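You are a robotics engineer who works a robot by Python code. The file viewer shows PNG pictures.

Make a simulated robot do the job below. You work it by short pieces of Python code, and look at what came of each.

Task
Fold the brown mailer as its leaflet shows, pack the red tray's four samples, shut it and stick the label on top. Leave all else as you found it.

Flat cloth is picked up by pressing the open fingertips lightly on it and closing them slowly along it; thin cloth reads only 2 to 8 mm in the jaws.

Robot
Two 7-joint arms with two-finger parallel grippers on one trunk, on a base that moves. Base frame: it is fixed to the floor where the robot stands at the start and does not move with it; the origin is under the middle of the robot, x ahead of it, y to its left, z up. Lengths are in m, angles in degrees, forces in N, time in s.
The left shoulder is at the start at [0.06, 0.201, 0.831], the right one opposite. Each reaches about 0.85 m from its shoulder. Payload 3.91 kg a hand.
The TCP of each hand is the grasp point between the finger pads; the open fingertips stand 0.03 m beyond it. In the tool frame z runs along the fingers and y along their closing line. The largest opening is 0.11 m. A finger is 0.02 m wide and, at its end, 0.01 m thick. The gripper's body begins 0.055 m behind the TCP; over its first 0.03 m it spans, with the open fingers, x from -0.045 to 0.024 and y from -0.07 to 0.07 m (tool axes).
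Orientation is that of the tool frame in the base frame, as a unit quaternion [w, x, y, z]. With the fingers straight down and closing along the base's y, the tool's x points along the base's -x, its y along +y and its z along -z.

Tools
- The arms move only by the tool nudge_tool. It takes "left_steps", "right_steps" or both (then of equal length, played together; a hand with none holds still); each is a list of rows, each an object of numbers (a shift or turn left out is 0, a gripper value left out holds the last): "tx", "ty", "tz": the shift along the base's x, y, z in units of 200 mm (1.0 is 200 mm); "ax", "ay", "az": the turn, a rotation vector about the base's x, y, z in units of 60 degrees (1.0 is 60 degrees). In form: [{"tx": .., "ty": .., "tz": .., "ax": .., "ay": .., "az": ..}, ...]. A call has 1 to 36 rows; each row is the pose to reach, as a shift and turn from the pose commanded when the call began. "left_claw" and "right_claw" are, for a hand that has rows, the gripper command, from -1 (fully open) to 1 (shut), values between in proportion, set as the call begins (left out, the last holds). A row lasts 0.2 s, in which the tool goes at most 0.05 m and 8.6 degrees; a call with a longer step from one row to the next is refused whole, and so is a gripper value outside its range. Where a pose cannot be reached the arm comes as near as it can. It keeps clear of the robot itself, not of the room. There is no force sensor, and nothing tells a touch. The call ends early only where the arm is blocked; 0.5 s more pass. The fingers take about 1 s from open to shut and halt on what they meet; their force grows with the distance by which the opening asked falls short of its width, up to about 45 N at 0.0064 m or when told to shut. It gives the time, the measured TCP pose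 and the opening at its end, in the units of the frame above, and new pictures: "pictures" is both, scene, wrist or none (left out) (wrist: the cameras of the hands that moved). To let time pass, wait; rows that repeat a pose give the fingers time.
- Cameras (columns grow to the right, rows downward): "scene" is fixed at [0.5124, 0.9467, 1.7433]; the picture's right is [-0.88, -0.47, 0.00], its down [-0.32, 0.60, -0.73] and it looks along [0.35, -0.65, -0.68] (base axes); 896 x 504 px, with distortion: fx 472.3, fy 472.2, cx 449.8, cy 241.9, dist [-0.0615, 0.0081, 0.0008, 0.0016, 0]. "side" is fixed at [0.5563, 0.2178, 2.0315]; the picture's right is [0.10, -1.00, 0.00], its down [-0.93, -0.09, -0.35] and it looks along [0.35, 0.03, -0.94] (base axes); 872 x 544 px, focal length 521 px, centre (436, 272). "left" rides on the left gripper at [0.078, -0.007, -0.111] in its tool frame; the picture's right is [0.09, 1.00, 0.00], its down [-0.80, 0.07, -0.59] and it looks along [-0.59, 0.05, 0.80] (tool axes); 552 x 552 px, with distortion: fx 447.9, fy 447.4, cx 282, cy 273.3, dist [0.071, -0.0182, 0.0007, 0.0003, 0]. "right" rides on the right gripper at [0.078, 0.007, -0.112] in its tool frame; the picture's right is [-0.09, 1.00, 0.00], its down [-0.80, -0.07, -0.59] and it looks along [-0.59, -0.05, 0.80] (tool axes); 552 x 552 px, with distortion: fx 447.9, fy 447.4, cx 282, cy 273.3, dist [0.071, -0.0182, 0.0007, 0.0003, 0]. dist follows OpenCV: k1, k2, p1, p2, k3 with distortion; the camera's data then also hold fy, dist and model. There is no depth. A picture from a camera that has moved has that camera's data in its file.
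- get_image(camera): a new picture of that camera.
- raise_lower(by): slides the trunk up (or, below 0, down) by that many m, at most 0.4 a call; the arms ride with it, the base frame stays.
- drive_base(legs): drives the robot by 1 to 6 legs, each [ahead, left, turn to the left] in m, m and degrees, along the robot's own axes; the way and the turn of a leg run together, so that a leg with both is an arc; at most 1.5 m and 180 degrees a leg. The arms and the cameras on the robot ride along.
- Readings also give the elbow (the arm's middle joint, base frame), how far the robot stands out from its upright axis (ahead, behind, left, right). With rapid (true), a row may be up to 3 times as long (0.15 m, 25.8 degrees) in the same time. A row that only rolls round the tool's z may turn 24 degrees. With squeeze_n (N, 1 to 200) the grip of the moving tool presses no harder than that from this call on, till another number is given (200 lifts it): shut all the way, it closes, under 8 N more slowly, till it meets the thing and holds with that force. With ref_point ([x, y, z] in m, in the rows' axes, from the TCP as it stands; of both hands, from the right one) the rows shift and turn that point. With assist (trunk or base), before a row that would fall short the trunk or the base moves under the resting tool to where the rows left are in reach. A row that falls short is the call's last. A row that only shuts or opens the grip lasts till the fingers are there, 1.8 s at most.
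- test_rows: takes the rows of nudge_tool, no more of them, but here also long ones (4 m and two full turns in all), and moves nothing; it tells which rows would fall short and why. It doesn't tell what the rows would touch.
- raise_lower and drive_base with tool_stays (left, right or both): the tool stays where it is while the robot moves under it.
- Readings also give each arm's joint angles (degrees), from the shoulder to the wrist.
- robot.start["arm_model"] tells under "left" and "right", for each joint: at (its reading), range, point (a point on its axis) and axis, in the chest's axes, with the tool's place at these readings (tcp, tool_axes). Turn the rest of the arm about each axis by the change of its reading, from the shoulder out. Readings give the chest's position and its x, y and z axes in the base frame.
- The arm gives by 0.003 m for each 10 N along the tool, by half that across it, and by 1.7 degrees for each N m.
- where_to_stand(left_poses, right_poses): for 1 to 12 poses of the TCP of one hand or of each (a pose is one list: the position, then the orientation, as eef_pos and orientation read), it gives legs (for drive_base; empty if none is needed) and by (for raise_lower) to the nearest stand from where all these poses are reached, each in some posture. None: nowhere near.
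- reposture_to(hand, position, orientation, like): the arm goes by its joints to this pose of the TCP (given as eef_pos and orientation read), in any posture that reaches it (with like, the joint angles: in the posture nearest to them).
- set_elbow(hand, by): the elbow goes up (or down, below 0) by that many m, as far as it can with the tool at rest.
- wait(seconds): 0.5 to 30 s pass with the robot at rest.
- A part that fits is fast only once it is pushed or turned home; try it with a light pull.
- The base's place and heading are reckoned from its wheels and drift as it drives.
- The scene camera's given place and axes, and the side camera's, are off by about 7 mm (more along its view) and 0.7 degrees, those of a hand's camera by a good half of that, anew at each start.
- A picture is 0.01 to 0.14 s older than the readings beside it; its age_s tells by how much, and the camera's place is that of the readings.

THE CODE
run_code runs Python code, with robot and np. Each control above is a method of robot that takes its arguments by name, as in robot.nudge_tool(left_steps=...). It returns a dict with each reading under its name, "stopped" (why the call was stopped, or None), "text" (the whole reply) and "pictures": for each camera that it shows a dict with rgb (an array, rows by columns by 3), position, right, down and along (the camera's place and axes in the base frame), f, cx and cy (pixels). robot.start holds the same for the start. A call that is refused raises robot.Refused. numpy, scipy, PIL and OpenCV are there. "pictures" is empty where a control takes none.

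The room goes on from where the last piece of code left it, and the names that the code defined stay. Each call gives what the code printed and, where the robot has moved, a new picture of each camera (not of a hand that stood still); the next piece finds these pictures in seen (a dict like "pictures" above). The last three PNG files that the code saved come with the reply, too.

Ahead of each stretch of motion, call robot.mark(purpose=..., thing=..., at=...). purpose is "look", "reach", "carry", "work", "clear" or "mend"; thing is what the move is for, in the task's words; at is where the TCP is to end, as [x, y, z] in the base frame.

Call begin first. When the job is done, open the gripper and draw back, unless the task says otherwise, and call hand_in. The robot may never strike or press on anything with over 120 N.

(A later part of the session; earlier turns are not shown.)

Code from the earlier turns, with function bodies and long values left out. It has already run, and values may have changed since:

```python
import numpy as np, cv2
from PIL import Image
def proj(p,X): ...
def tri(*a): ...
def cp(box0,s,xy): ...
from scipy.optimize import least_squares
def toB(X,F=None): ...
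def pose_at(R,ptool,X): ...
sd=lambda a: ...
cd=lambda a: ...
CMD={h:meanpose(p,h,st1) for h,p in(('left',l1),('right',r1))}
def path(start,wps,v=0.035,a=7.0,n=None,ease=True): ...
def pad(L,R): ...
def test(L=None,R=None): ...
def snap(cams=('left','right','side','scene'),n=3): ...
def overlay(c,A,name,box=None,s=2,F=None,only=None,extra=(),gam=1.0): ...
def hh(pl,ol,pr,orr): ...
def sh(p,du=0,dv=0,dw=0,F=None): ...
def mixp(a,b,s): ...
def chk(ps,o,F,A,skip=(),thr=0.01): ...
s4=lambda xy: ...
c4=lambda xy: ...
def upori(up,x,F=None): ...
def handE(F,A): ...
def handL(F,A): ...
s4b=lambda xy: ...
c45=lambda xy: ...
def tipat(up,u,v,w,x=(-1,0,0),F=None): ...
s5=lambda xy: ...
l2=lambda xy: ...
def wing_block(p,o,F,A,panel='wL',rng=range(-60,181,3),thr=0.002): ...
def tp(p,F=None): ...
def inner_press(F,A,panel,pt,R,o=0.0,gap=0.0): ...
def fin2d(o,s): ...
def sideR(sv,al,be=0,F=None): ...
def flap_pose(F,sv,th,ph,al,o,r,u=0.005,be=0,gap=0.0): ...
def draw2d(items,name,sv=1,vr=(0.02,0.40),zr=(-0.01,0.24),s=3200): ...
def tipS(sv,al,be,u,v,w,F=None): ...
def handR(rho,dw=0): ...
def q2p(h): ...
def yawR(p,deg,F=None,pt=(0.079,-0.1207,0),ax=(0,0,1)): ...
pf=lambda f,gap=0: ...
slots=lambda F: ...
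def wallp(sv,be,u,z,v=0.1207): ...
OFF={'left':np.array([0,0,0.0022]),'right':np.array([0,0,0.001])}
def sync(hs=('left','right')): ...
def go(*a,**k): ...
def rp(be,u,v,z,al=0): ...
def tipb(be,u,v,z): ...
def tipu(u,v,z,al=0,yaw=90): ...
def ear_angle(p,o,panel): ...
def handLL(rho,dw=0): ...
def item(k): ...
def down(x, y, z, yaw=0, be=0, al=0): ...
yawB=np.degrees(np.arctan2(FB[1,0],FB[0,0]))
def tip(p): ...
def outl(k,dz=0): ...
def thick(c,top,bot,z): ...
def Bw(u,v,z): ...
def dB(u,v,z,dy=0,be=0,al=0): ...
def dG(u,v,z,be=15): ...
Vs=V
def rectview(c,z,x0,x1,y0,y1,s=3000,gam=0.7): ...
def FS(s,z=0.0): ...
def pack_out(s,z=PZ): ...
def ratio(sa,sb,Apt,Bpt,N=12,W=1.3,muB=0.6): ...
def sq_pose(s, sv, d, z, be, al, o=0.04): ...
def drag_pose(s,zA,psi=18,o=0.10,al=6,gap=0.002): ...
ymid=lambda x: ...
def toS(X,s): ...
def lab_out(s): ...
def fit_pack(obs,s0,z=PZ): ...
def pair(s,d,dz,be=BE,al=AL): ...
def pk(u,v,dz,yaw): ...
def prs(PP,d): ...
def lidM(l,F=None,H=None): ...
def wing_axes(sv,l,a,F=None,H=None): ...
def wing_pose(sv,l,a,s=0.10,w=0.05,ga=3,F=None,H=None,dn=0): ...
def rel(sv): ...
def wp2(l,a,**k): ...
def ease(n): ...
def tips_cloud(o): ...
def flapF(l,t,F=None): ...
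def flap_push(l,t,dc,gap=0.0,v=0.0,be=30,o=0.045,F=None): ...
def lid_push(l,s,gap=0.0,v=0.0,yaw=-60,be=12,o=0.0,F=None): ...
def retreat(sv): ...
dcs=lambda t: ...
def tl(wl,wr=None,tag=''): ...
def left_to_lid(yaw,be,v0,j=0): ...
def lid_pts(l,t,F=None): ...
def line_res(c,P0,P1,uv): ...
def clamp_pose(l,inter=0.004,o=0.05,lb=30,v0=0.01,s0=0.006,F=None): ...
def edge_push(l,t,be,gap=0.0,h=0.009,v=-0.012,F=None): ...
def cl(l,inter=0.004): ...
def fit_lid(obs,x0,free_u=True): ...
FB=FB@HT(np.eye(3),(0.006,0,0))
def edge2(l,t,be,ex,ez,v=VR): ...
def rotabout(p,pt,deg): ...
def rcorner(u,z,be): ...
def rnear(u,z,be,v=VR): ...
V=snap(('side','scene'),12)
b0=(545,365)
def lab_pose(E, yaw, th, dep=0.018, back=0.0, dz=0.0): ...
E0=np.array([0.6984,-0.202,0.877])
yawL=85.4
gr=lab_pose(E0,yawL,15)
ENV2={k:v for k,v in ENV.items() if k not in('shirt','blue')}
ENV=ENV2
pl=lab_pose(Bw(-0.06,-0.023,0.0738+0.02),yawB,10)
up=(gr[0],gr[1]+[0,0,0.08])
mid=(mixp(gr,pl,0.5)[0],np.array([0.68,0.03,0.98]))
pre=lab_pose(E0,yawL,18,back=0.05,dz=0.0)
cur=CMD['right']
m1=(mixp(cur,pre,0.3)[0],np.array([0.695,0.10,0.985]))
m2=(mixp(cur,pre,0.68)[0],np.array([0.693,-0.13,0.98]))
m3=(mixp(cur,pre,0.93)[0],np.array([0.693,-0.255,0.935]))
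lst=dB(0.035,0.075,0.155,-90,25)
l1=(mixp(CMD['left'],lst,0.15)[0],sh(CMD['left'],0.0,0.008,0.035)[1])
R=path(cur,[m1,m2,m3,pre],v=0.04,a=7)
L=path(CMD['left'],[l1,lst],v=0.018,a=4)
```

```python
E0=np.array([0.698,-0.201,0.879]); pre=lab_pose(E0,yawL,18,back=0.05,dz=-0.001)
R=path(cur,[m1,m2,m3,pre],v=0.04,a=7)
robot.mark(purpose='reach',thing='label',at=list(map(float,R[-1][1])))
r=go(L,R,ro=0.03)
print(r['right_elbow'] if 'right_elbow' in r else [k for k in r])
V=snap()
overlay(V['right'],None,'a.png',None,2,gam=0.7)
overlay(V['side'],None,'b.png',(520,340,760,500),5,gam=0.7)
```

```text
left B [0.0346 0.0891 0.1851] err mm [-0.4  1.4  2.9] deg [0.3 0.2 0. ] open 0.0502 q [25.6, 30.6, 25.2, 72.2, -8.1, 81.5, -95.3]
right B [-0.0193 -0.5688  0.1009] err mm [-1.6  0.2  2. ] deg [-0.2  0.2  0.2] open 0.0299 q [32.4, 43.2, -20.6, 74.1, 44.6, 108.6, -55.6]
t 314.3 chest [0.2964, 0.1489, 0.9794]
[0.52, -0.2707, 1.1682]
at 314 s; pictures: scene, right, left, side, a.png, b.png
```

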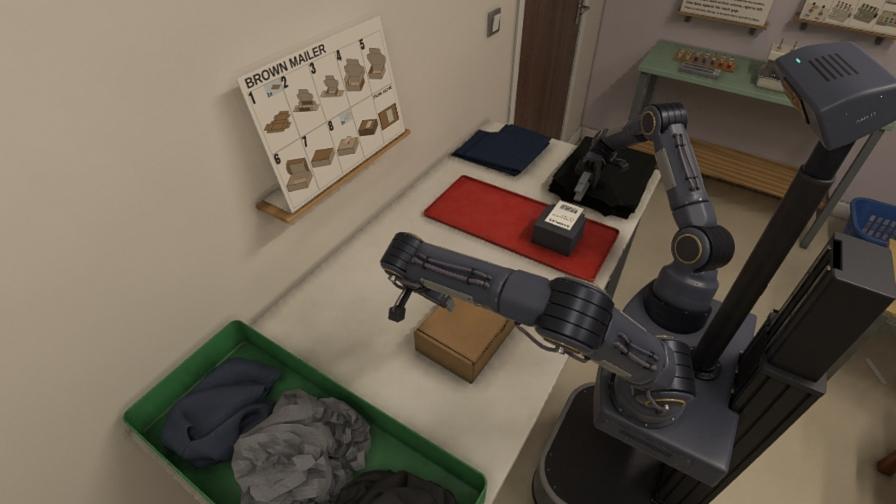

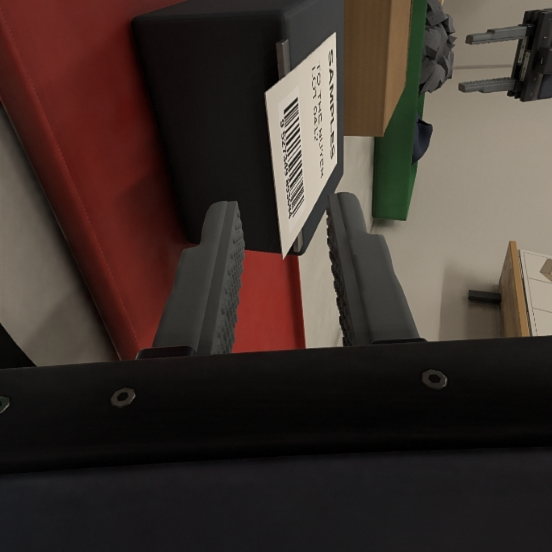

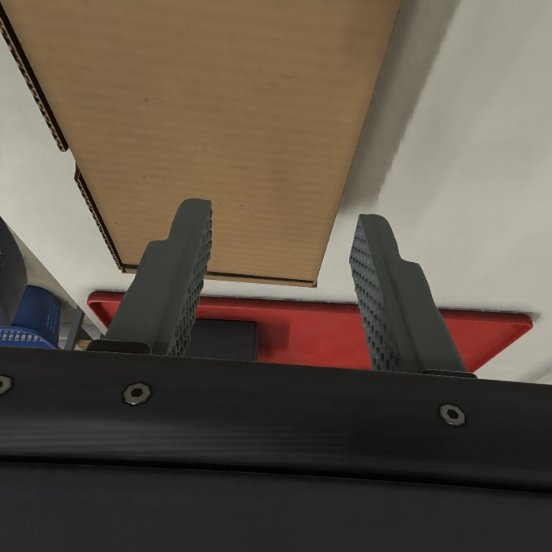

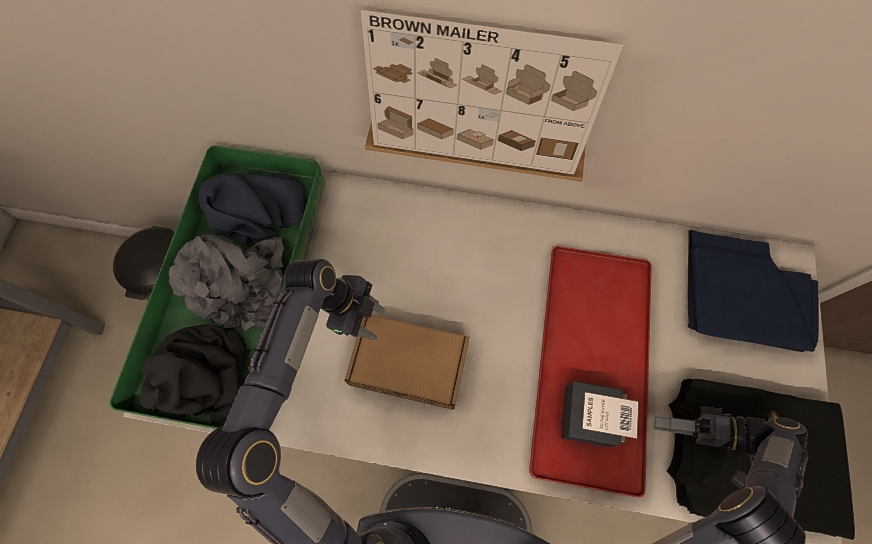

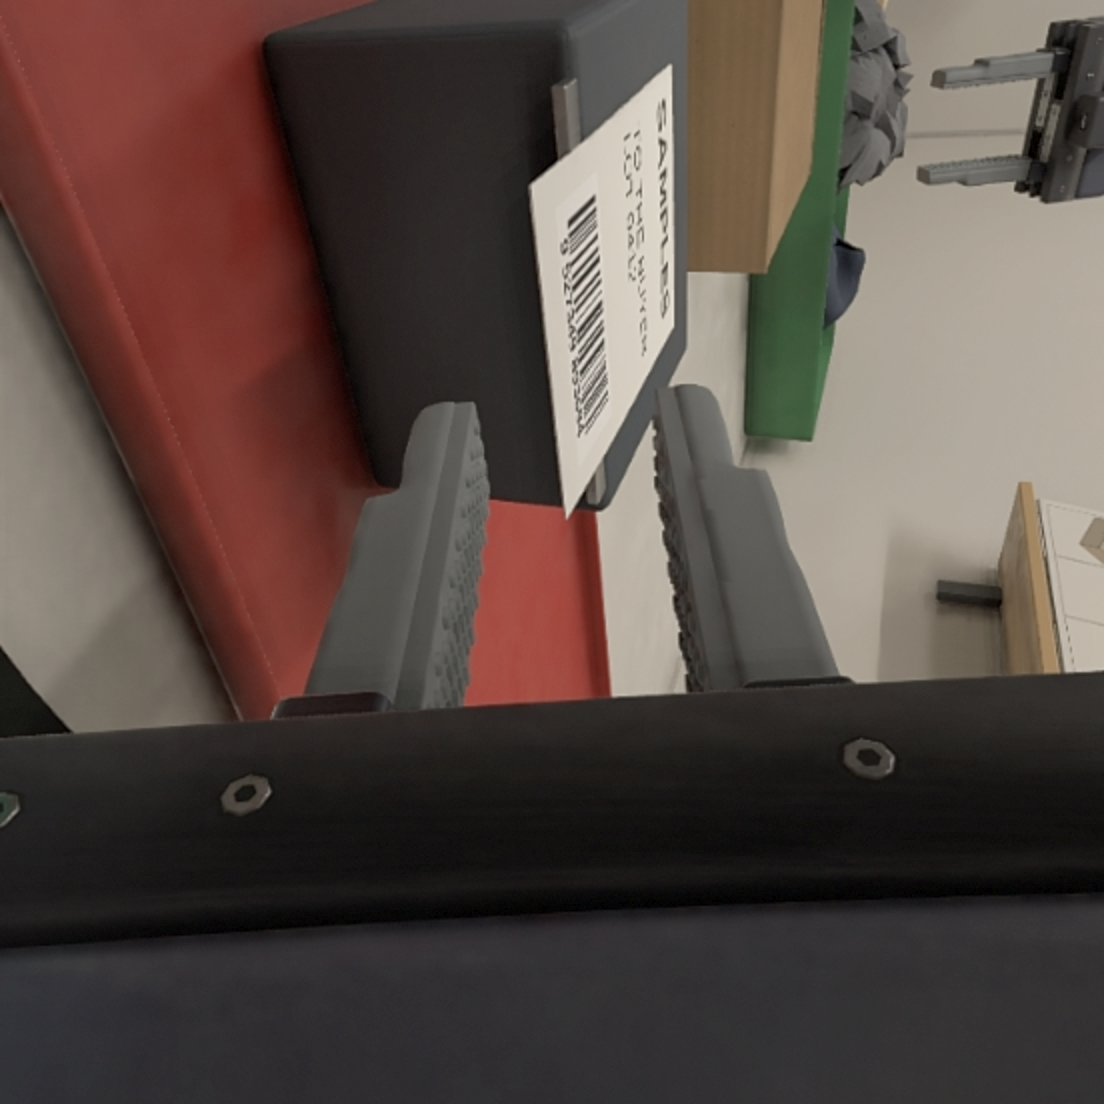

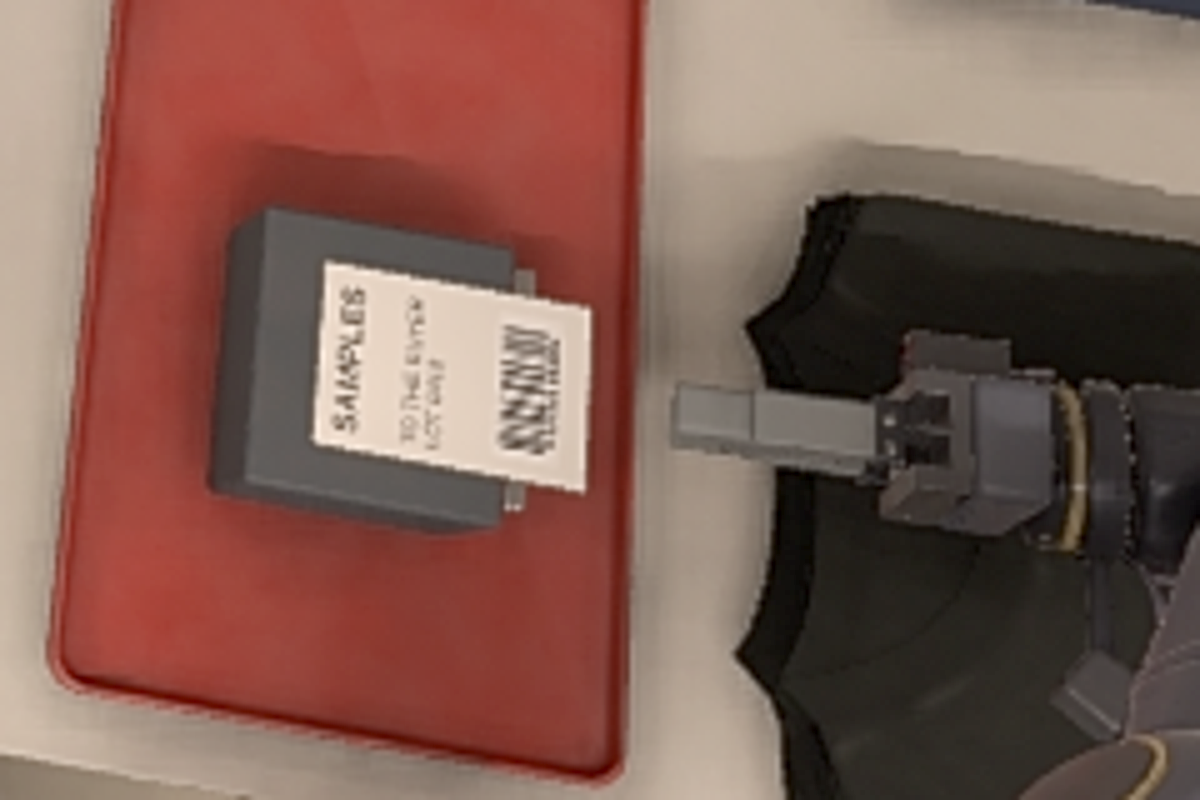

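```python
W=dict(br=(530,188),tr=(567,520),bl=(672,64),tl=(674,330),bar2=(577,79))
S=dict(tl=(360,241),tr=(840,329),br=(829,663),bl=(336,572),bar2=(684,690))
P={}
for k in W:
    P[k],e=tri((V['right'],cp((0,0),2,W[k])),(V['side'],cp(b0,9,S[k]))); print(k,P[k].round(4),e)
# wrist camera alone, with the known size and a level label
def labc(x,Lw=(0.1155,0.078)):
    a=np.array([cd(x[3]),sd(x[3]),0]); n=np.array([-a[1],a[0],0]); E=np.array(x[:3])
    return dict(br=E+n*Lw[1]/2,tr=E-n*Lw[1]/2,bl=E+n*Lw[1]/2+a*Lw[0],tl=E-n*Lw[1]/2+a*Lw[0])
def res(x):
    c=labc(x); return np.concatenate([proj(V['right'],c[k][None])[0]-cp((0,0),2,W[k]) for k in c])
s=least_squares(res,list(E0)+[yawL],x_scale=[1e-3]*3+[1]); print(s.x.round(4),s.fun.round(1))
print('tip',tip(q2p('right')).round(4), OFF)
# finger check in the wrist image
p=q2p('right'); fp=np.array([[0.01,-0.015,0.03],[0.01,0.015,0.03]])@p[0].T+p[1]; print((proj(V['right'],fp)+.5)*2)
```

```text
br [ 0.6604 -0.1991  0.8788] [0.001, 0.001]
tr [ 0.7367 -0.2039  0.8787] [0.0003, 0.0003]
bl [ 0.6694 -0.0837  0.8786] [0.0008, 0.0008]
tl [ 0.7468 -0.0895  0.8782] [0.0003, 0.0003]
bar2 [ 0.6512 -0.1652  0.8783] [0.0012, 0.0012]
[ 0.7023 -0.1961  0.8767 85.8323] [ 0.6 -0.6  0.4  0.9 -1.1  0.6 -0.2 -0.9]
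tip [ 0.6939 -0.2305  0.8925] {'left': array([0.    , 0.    , 0.0022]), 'right': array([0.   , 0.   , 0.001])}
[[477.5997 393.8478]
 [650.7828 380.1891]]
at 314 s; pictures: none, as the robot has not moved
```

```python
E0=np.array([0.6995,-0.2015,0.8785]); yawL=85.6
gr=lab_pose(E0,yawL,18,dep=0.019,dz=0.0015); print(tip(gr))
R=path(CMD['right'],[gr],v=0.016)
robot.mark(purpose='reach',thing='label',at=list(map(float,gr[1])))
r=go(None,R,ro=0.02)
print(tip(q2p('right')).round(4))
V=snap(('right','side'))
overlay(V['right'],None,'a.png',(100,0,460,360),3,gam=0.7)
overlay(V['side'],None,'b.png',(545,365,725,465),7,gam=0.7)
```

```text
[ 0.7009 -0.183   0.8771]
left B [0.0344 0.0895 0.1847] err mm [-0.6  1.8  2.5] deg [0.2 0.1 0.1] open 0.0502 q [25.6, 30.8, 25.2, 72.1, -8.1, 81.5, -95.2]
right B [-0.0194 -0.5204  0.0903] err mm [-0.7  0.4  5. ] deg [-1.4 -0.6 -0.3] open 0.02 q [28.0, 41.0, -19.5, 82.8, 45.1, 100.0, -57.0]
t 315.9 chest [0.2971, 0.1501, 0.9805]
[ 0.7005 -0.1828  0.8813]
at 316 s; pictures: scene, right, side, a.png, b.png
```

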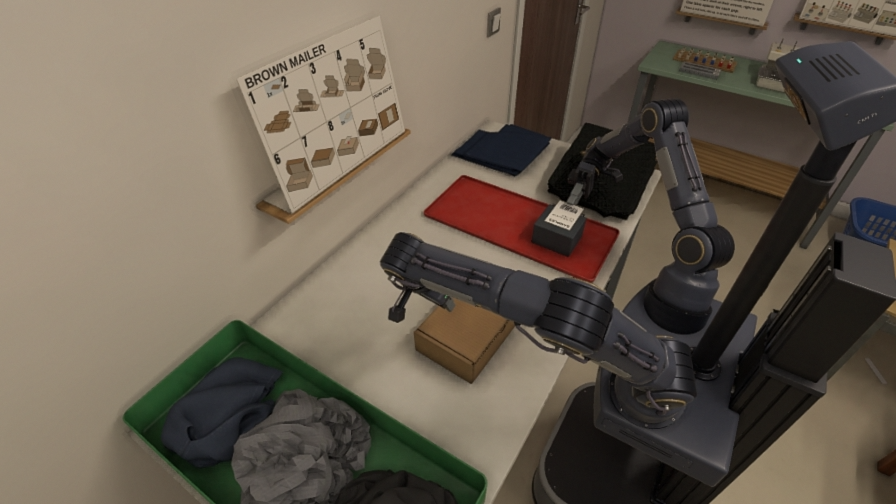

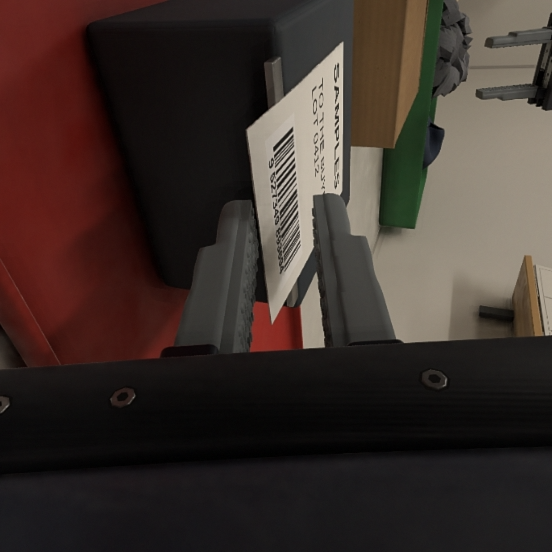

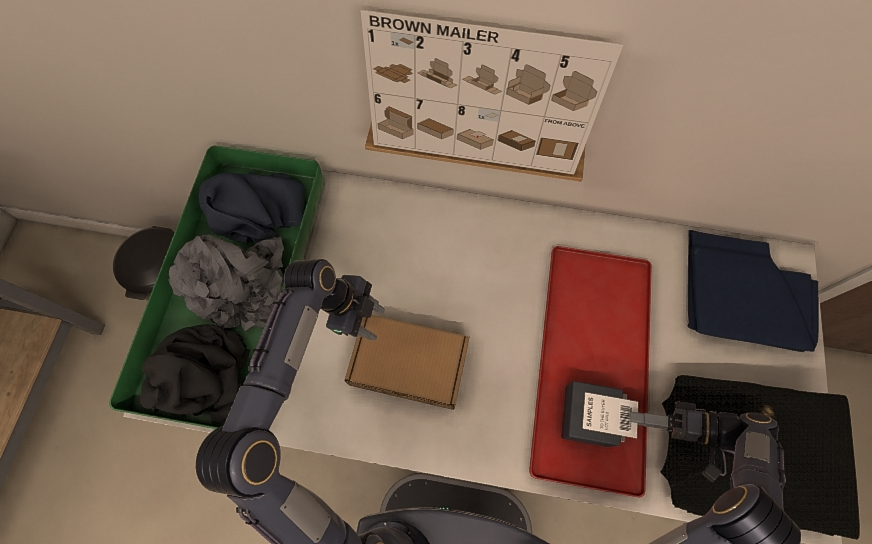

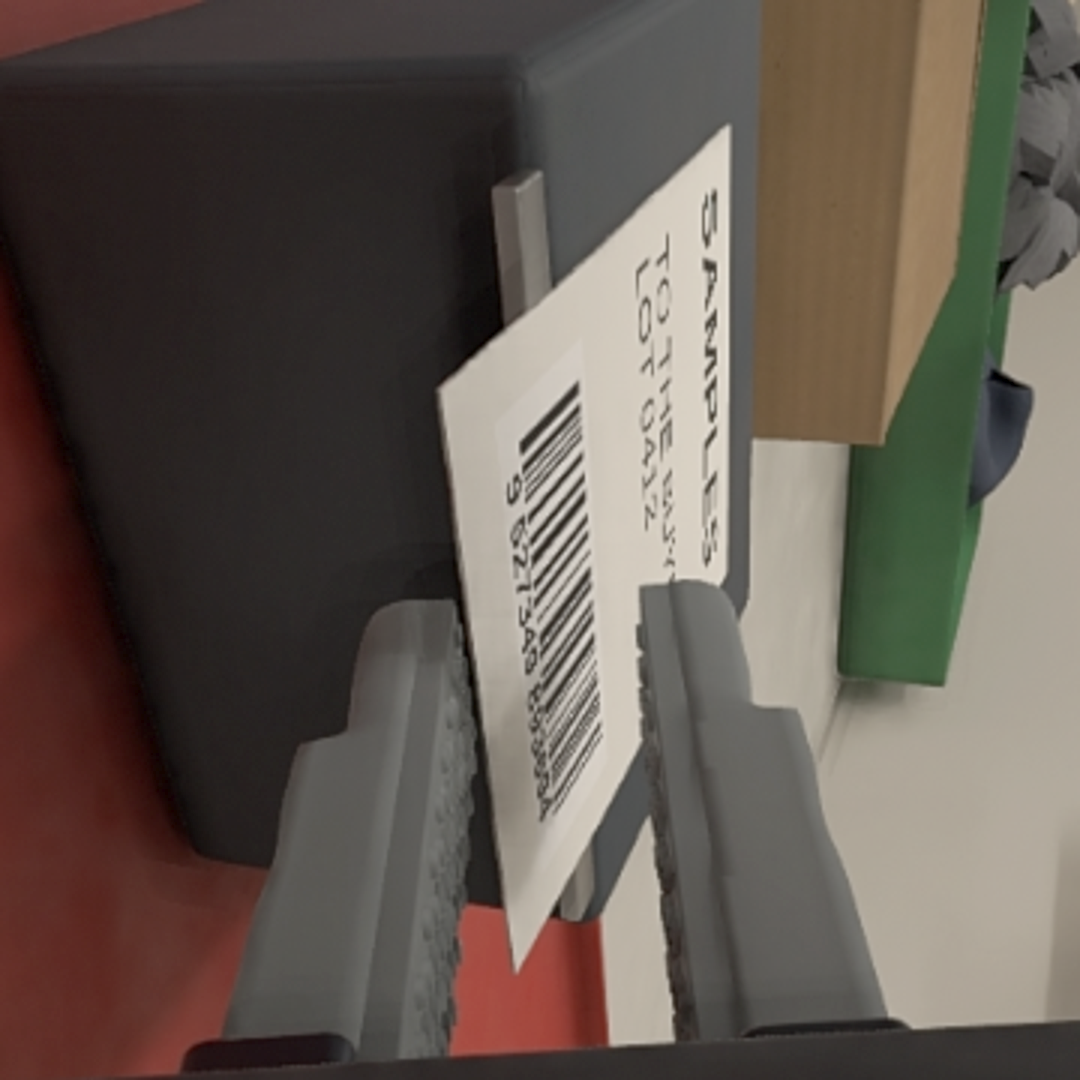

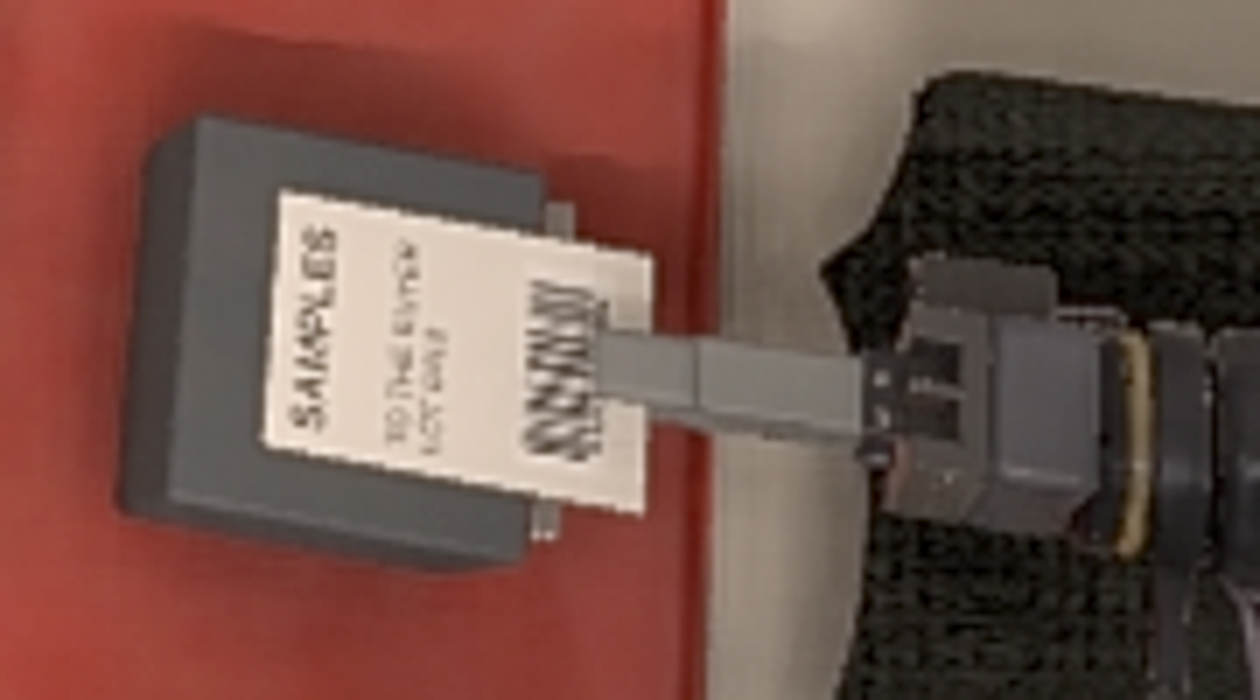

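```python
V=snap(('right','side','scene'),6)
a=overlay(Vs['side'],None,None,(640,350,872,544),3.5,gam=0.45); b=overlay(V['side'],None,None,(640,350,872,544),3.5,gam=0.45)
Image.fromarray(np.hstack([a,b])).save('a.png')
a=overlay(Vs['scene'],None,None,(520,100,680,260),5,gam=0.45); b=overlay(V['scene'],None,None,(520,100,680,260),5,gam=0.45)
Image.fromarray(np.hstack([a,b])).save('b.png')
```

```text
at 316 s; pictures: a.png, b.png
```

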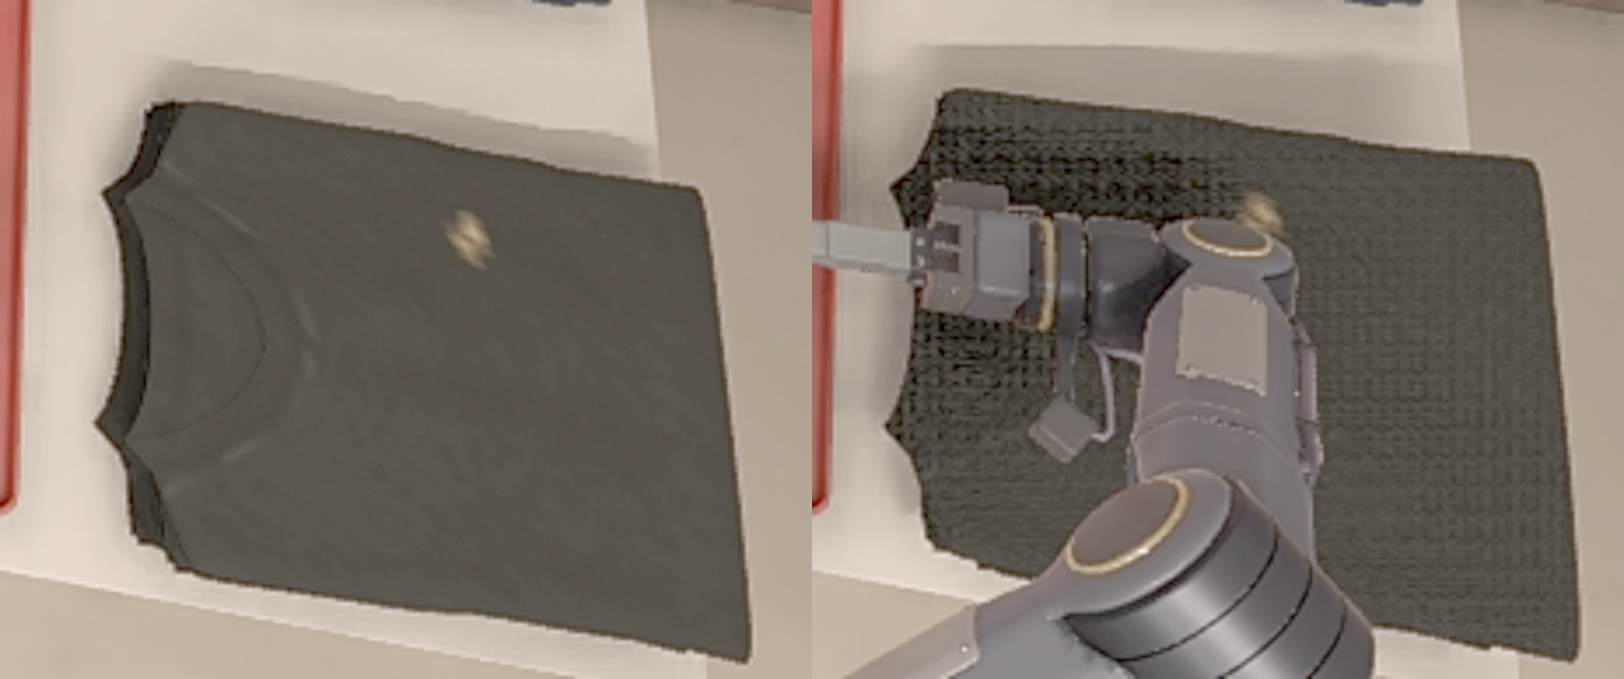

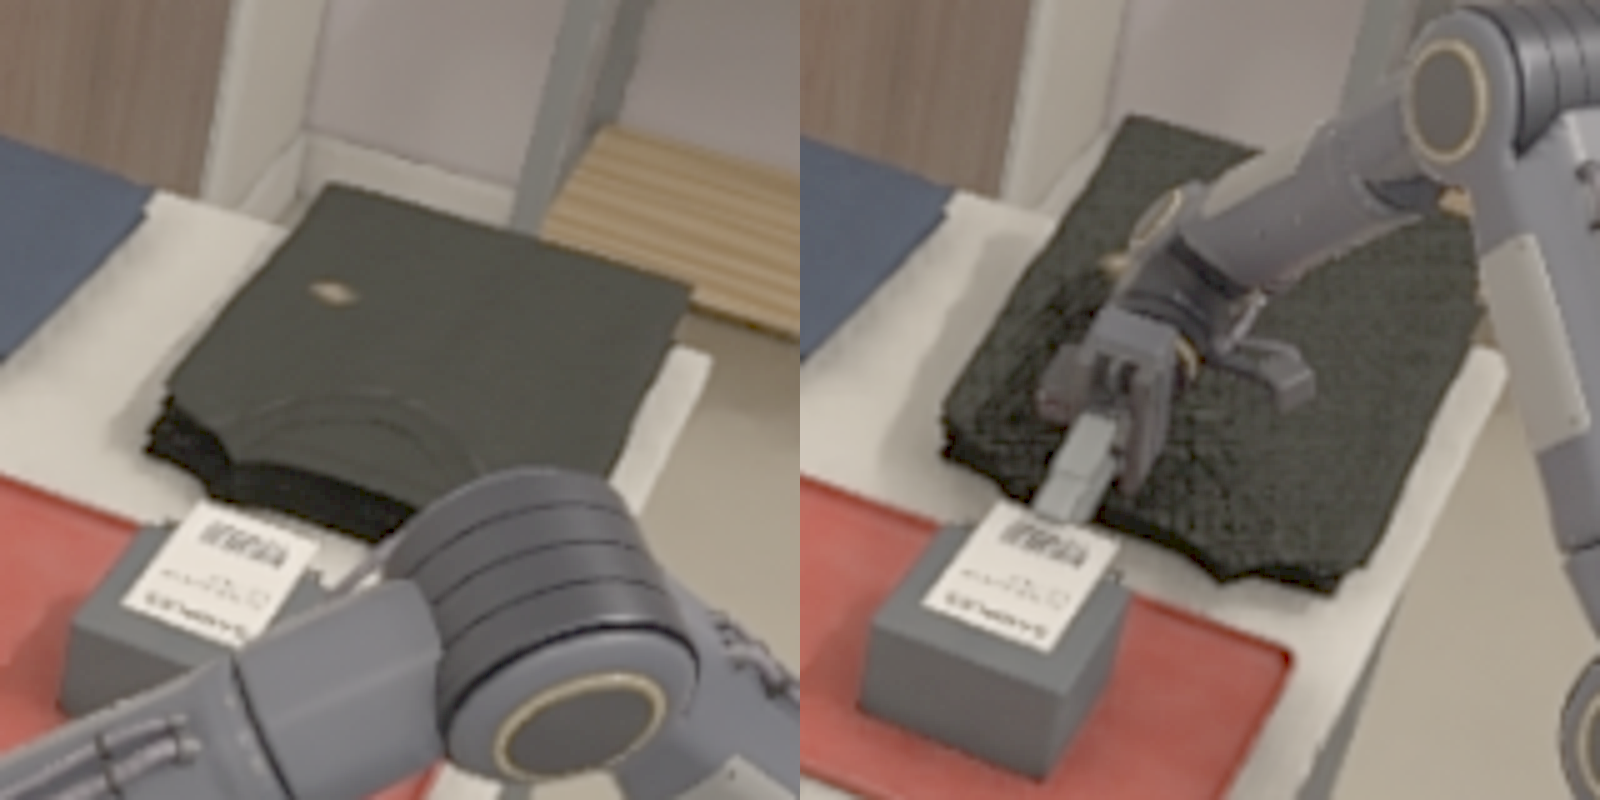

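```python
sb=(640,350); cb=(520,100)
def T(Vv,a,b,off=False):
    if off: a=(a[0]-812,a[1]); b=(b[0]-800,b[1])
    X,e=tri((Vv['side'],cp(sb,3.5,a)),(Vv['scene'],cp(cb,5,b))); return X.round(4),e
print('before far corner',T(Vs,(698,190),(330,184)))
print('before near corner',T(Vs,(750,658),(693,287)))
print('before logo',T(Vs,(468,240),(333,293)))
print('before collar pt top',T(Vs,(130,196),(236,466)))
print('before shoulder top',T(Vs,(184,104),(167,392)))
print('before shoulder bottom',T(Vs,(148,108),(146,450)))
print('after far corner',T(V,(1533,162),(1130,116),True))
print('after collar pt',T(V,(886,430),(1225,572),True))
print('after shoulder top',T(V,(946,92),(944,408),True))
p=q2p('right')
for pt in [(0,-0.058,-0.056),(0,-0.058,-0.105),(0,-0.07,-0.056),(0,-0.07,-0.085),(0,-0.035,-0.175),(0,-0.045,-0.205)]: print(pt,(p[0]@np.array(pt)+p[1]).round(4))
```

```text
before far corner (array([ 0.779 , -0.6597,  0.8509]), [0.0002, 0.0002])
before near corner (array([ 0.5111, -0.6441,  0.8515]), [0.0002, 0.0002])
before logo (array([ 0.734 , -0.5092,  0.8537]), [0.0008, 0.0008])
before collar pt top (array([ 0.7406, -0.3092,  0.8342]), [0.0016, 0.0016])
before shoulder top (array([ 0.7996, -0.3383,  0.8546]), [0.0011, 0.0011])
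before shoulder bottom (array([ 0.8055, -0.3371,  0.8057]), [0.0001, 0.0001])
after far corner (array([ 0.7832, -0.6188,  0.925 ]), [0.0006, 0.0006])
after collar pt (array([ 0.6009, -0.2662,  0.8276]), [0.003, 0.003])
after shoulder top (array([ 0.8039, -0.3011,  0.8618]), [0.0001, 0.0001])
(0, -0.058, -0.056) [ 0.6925 -0.2829  0.8553]
(0, -0.058, -0.105) [ 0.6886 -0.3289  0.8716]
(0, -0.07, -0.056) [ 0.6923 -0.2869  0.8439]
(0, -0.07, -0.085) [ 0.69   -0.3141  0.8536]
(0, -0.035, -0.175) [ 0.6835 -0.3871  0.9166]
(0, -0.045, -0.205) [ 0.6809 -0.4186  0.9171]
at 316 s; pictures: none, as the robot has not moved
```

```python
aL=np.array([cd(yawL),sd(yawL),0])
bk=(gr[0],gr[1]-aL*0.032+[0,0,0.001])
R=path(CMD['right'],[bk],n=9)
robot.mark(purpose='mend',thing='black T-shirt pile: ease it back',at=list(map(float,bk[1])))
r=go(None,R,ro=0.028)
print(tip(q2p('right')).round(4))
V=snap(('right','side','scene'),6)
a=overlay(Vs['side'],None,None,(640,350,872,544),3.5,gam=0.45); b=overlay(V['side'],None,None,(640,350,872,544),3.5,gam=0.45)
Image.fromarray(np.hstack([a,b])).save('a.png')
a=overlay(Vs['scene'],None,None,(520,100,680,260),5,gam=0.45); b=overlay(V['scene'],None,None,(520,100,680,260),5,gam=0.45)
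Image.fromarray(np.hstack([a,b])).save('b.png')
```

```text
left B [0.0344 0.0896 0.1849] err mm [-0.6  1.9  2.7] deg [0.2 0.1 0.1] open 0.0502 q [25.6, 30.8, 25.2, 72.1, -8.1, 81.5, -95.2]
right B [-0.0165 -0.5476  0.0937] err mm [0.4 5.2 7.4] deg [-1.5 -0.2  0.2] open 0.0282 q [30.7, 42.7, -19.6, 77.2, 44.1, 104.4, -56.1]
t 318.1 chest [0.2976, 0.1512, 0.9787]
[ 0.6995 -0.2101  0.8847]
at 318 s; pictures: scene, right, side, a.png, b.png
```

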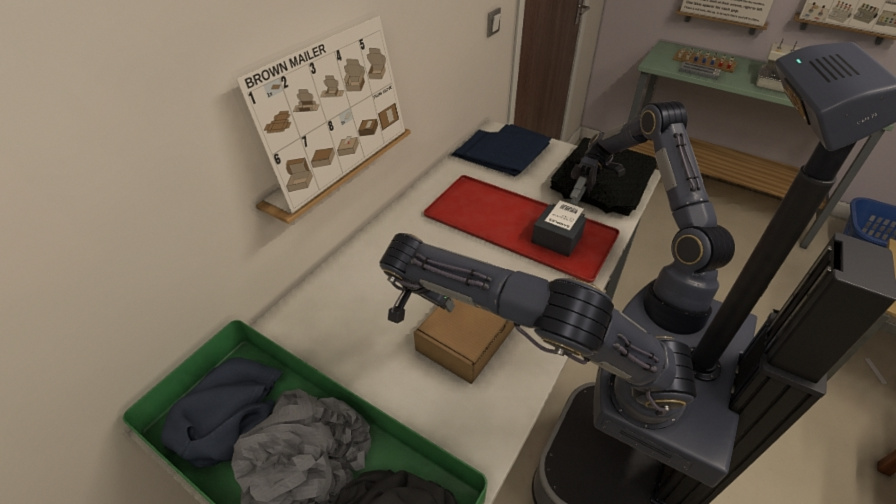

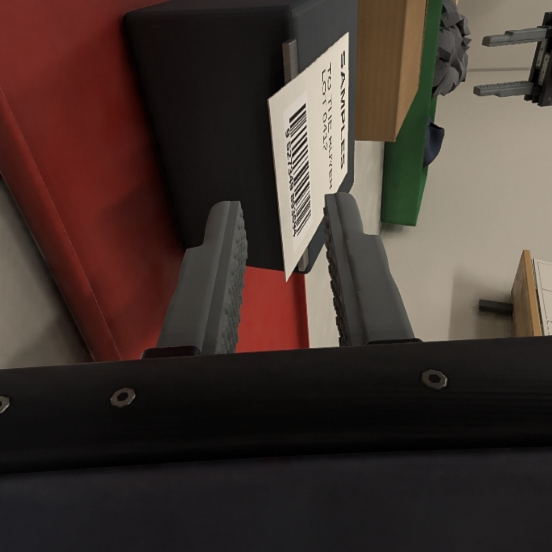

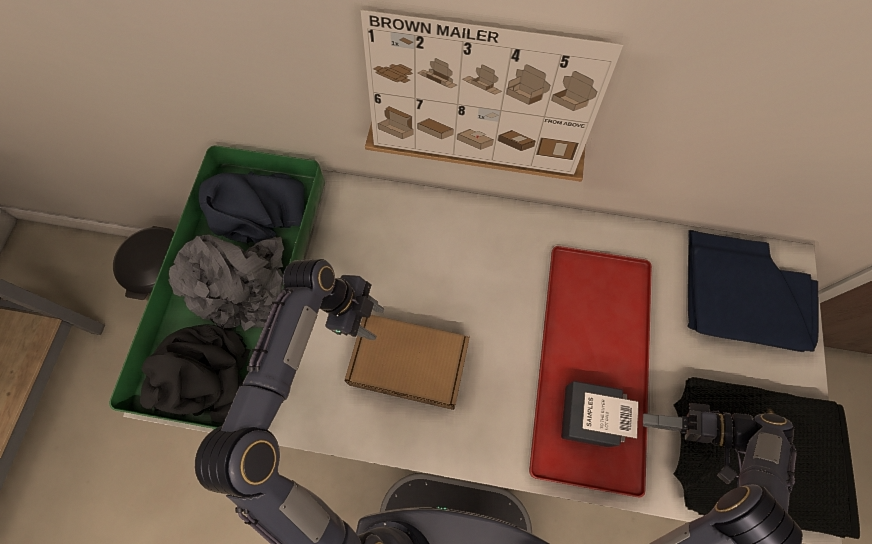

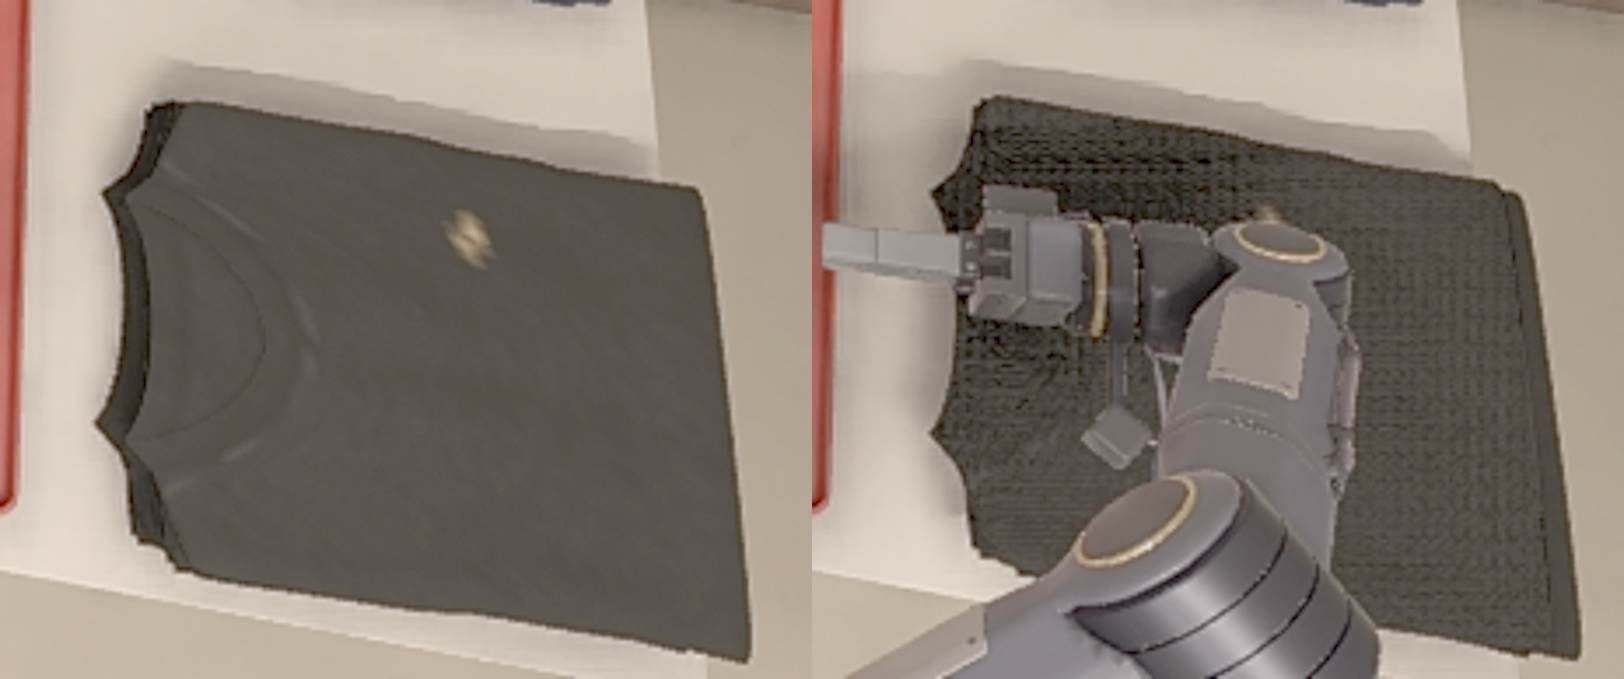

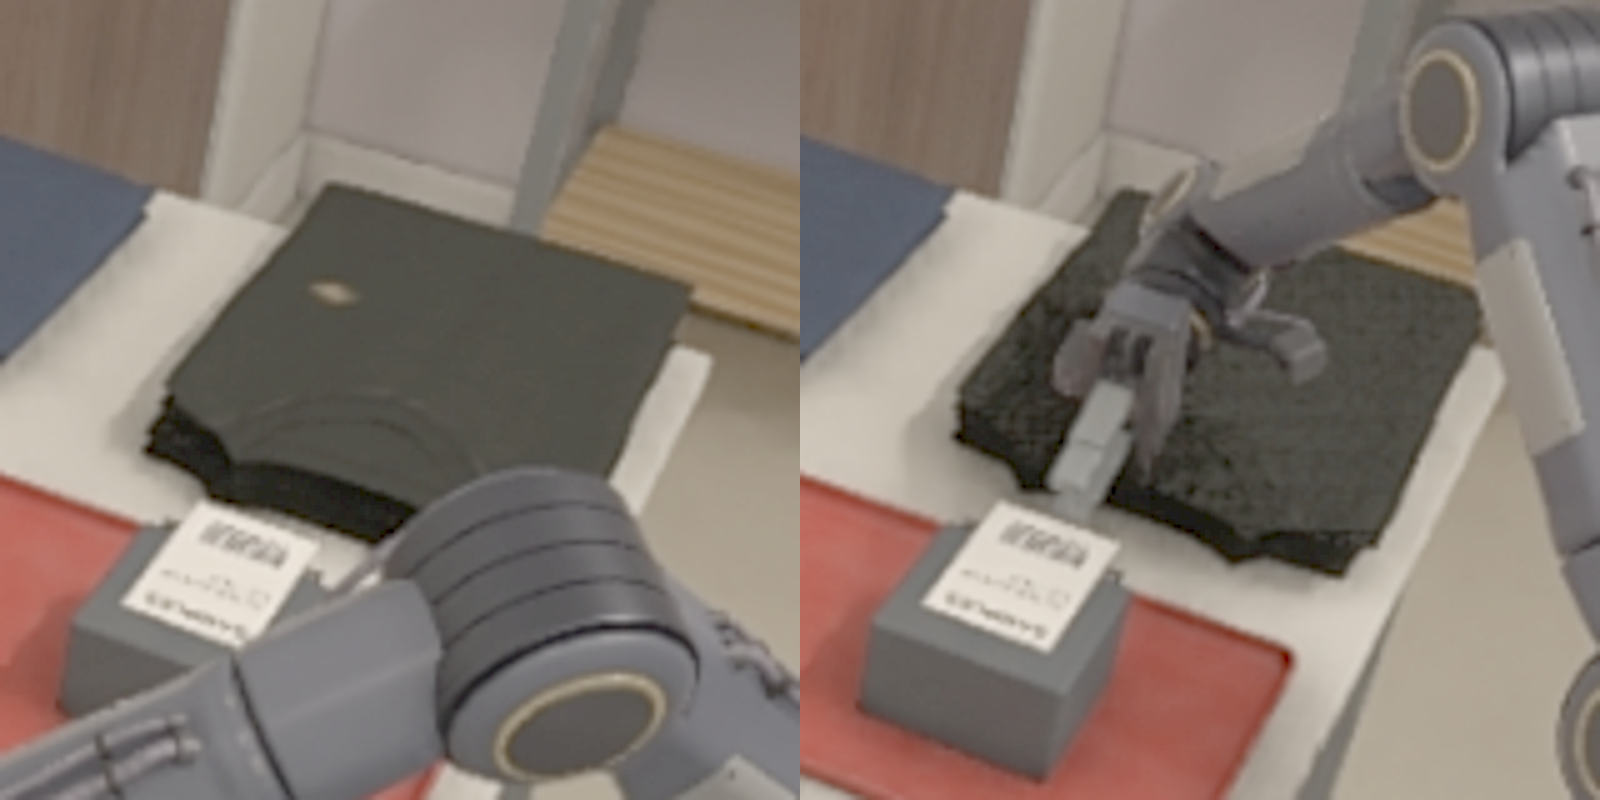

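```python
def tipose(y,z,th):
    R_=lab_pose(E0,yawL,th)[0]; X=E0+aL*(y-E0[1])/aL[1]; X[2]=z; return pose_at(R_,(0,0,0.03),X)
wp=[tipose(-0.209,0.888,21),tipose(-0.205,0.890,27),tipose(-0.1835,0.8775,27)]
R=path(CMD['right'],wp,v=0.010,a=4)
for p in R:
    c1=p[0]@np.array([0,-0.07,-0.055])+p[1]; lf=p[0]@np.array([0,-0.017,0.03])+p[1]; print(tip(p).round(4),'corner',c1[1:].round(4),'lower tip',lf[1:].round(4))
test(None,R)
robot.mark(purpose='reach',thing='label',at=list(map(float,R[-1][1])))
r=go(None,R,ro=0.034)
print(tip(q2p('right')).round(4))
V=snap(('right','side','scene'),4)
a=overlay(Vs['side'],None,None,(640,350,872,544),3.5,gam=0.45); b=overlay(V['side'],None,None,(640,350,872,544),3.5,gam=0.45)
Image.fromarray(np.hstack([a,b])).save('a.png')
a=overlay(Vs['scene'],None,None,(520,100,680,260),5,gam=0.45); b=overlay(V['scene'],None,None,(520,100,680,260),5,gam=0.45)
Image.fromarray(np.hstack([a,b])).save('b.png')
overlay(V['right'],None,'c.png',(100,0,460,360),3,gam=0.7)
```

```text
[ 0.6986 -0.2134  0.881 ] corner [-0.316   0.8419] lower tip [-0.2188  0.8649]
[ 0.6988 -0.2105  0.8861] corner [-0.3141  0.8497] lower tip [-0.2163  0.8702]
[ 0.699  -0.2077  0.8893] corner [-0.3129  0.858 ] lower tip [-0.2143  0.8737]
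[ 0.6992 -0.2056  0.8902] corner [-0.3125  0.8652] lower tip [-0.2131  0.875 ]
[ 0.6996 -0.2008  0.889 ] corner [-0.308   0.8653] lower tip [-0.2085  0.8739]
[ 0.7001 -0.1936  0.8852] corner [-0.3008  0.8614] lower tip [-0.2013  0.8701]
[ 0.7006 -0.1869  0.8804] corner [-0.2941  0.8566] lower tip [-0.1946  0.8652]
[ 0.7009 -0.1835  0.8775] corner [-0.2907  0.8537] lower tip [-0.1912  0.8624]
8 rows: every row is in reach
left B [0.035  0.0882 0.1859] err mm [-0.   0.5  3.7] deg [0.4 0.2 0. ] open 0.0502 q [25.6, 30.6, 25.2, 72.2, -8.1, 81.5, -95.2]
right B [-0.02   -0.5203  0.0924] err mm [-1.2 -0.8  2.3] deg [0.3 0.  0.2] open 0.0341 q [25.2, 37.5, -20.5, 84.9, 41.2, 94.8, -55.2]
t 320.2 chest [0.2985, 0.1497, 0.9795]
[ 0.6994 -0.1841  0.8799]
at 320 s; pictures: scene, right, side, a.png, b.png, c.png
```

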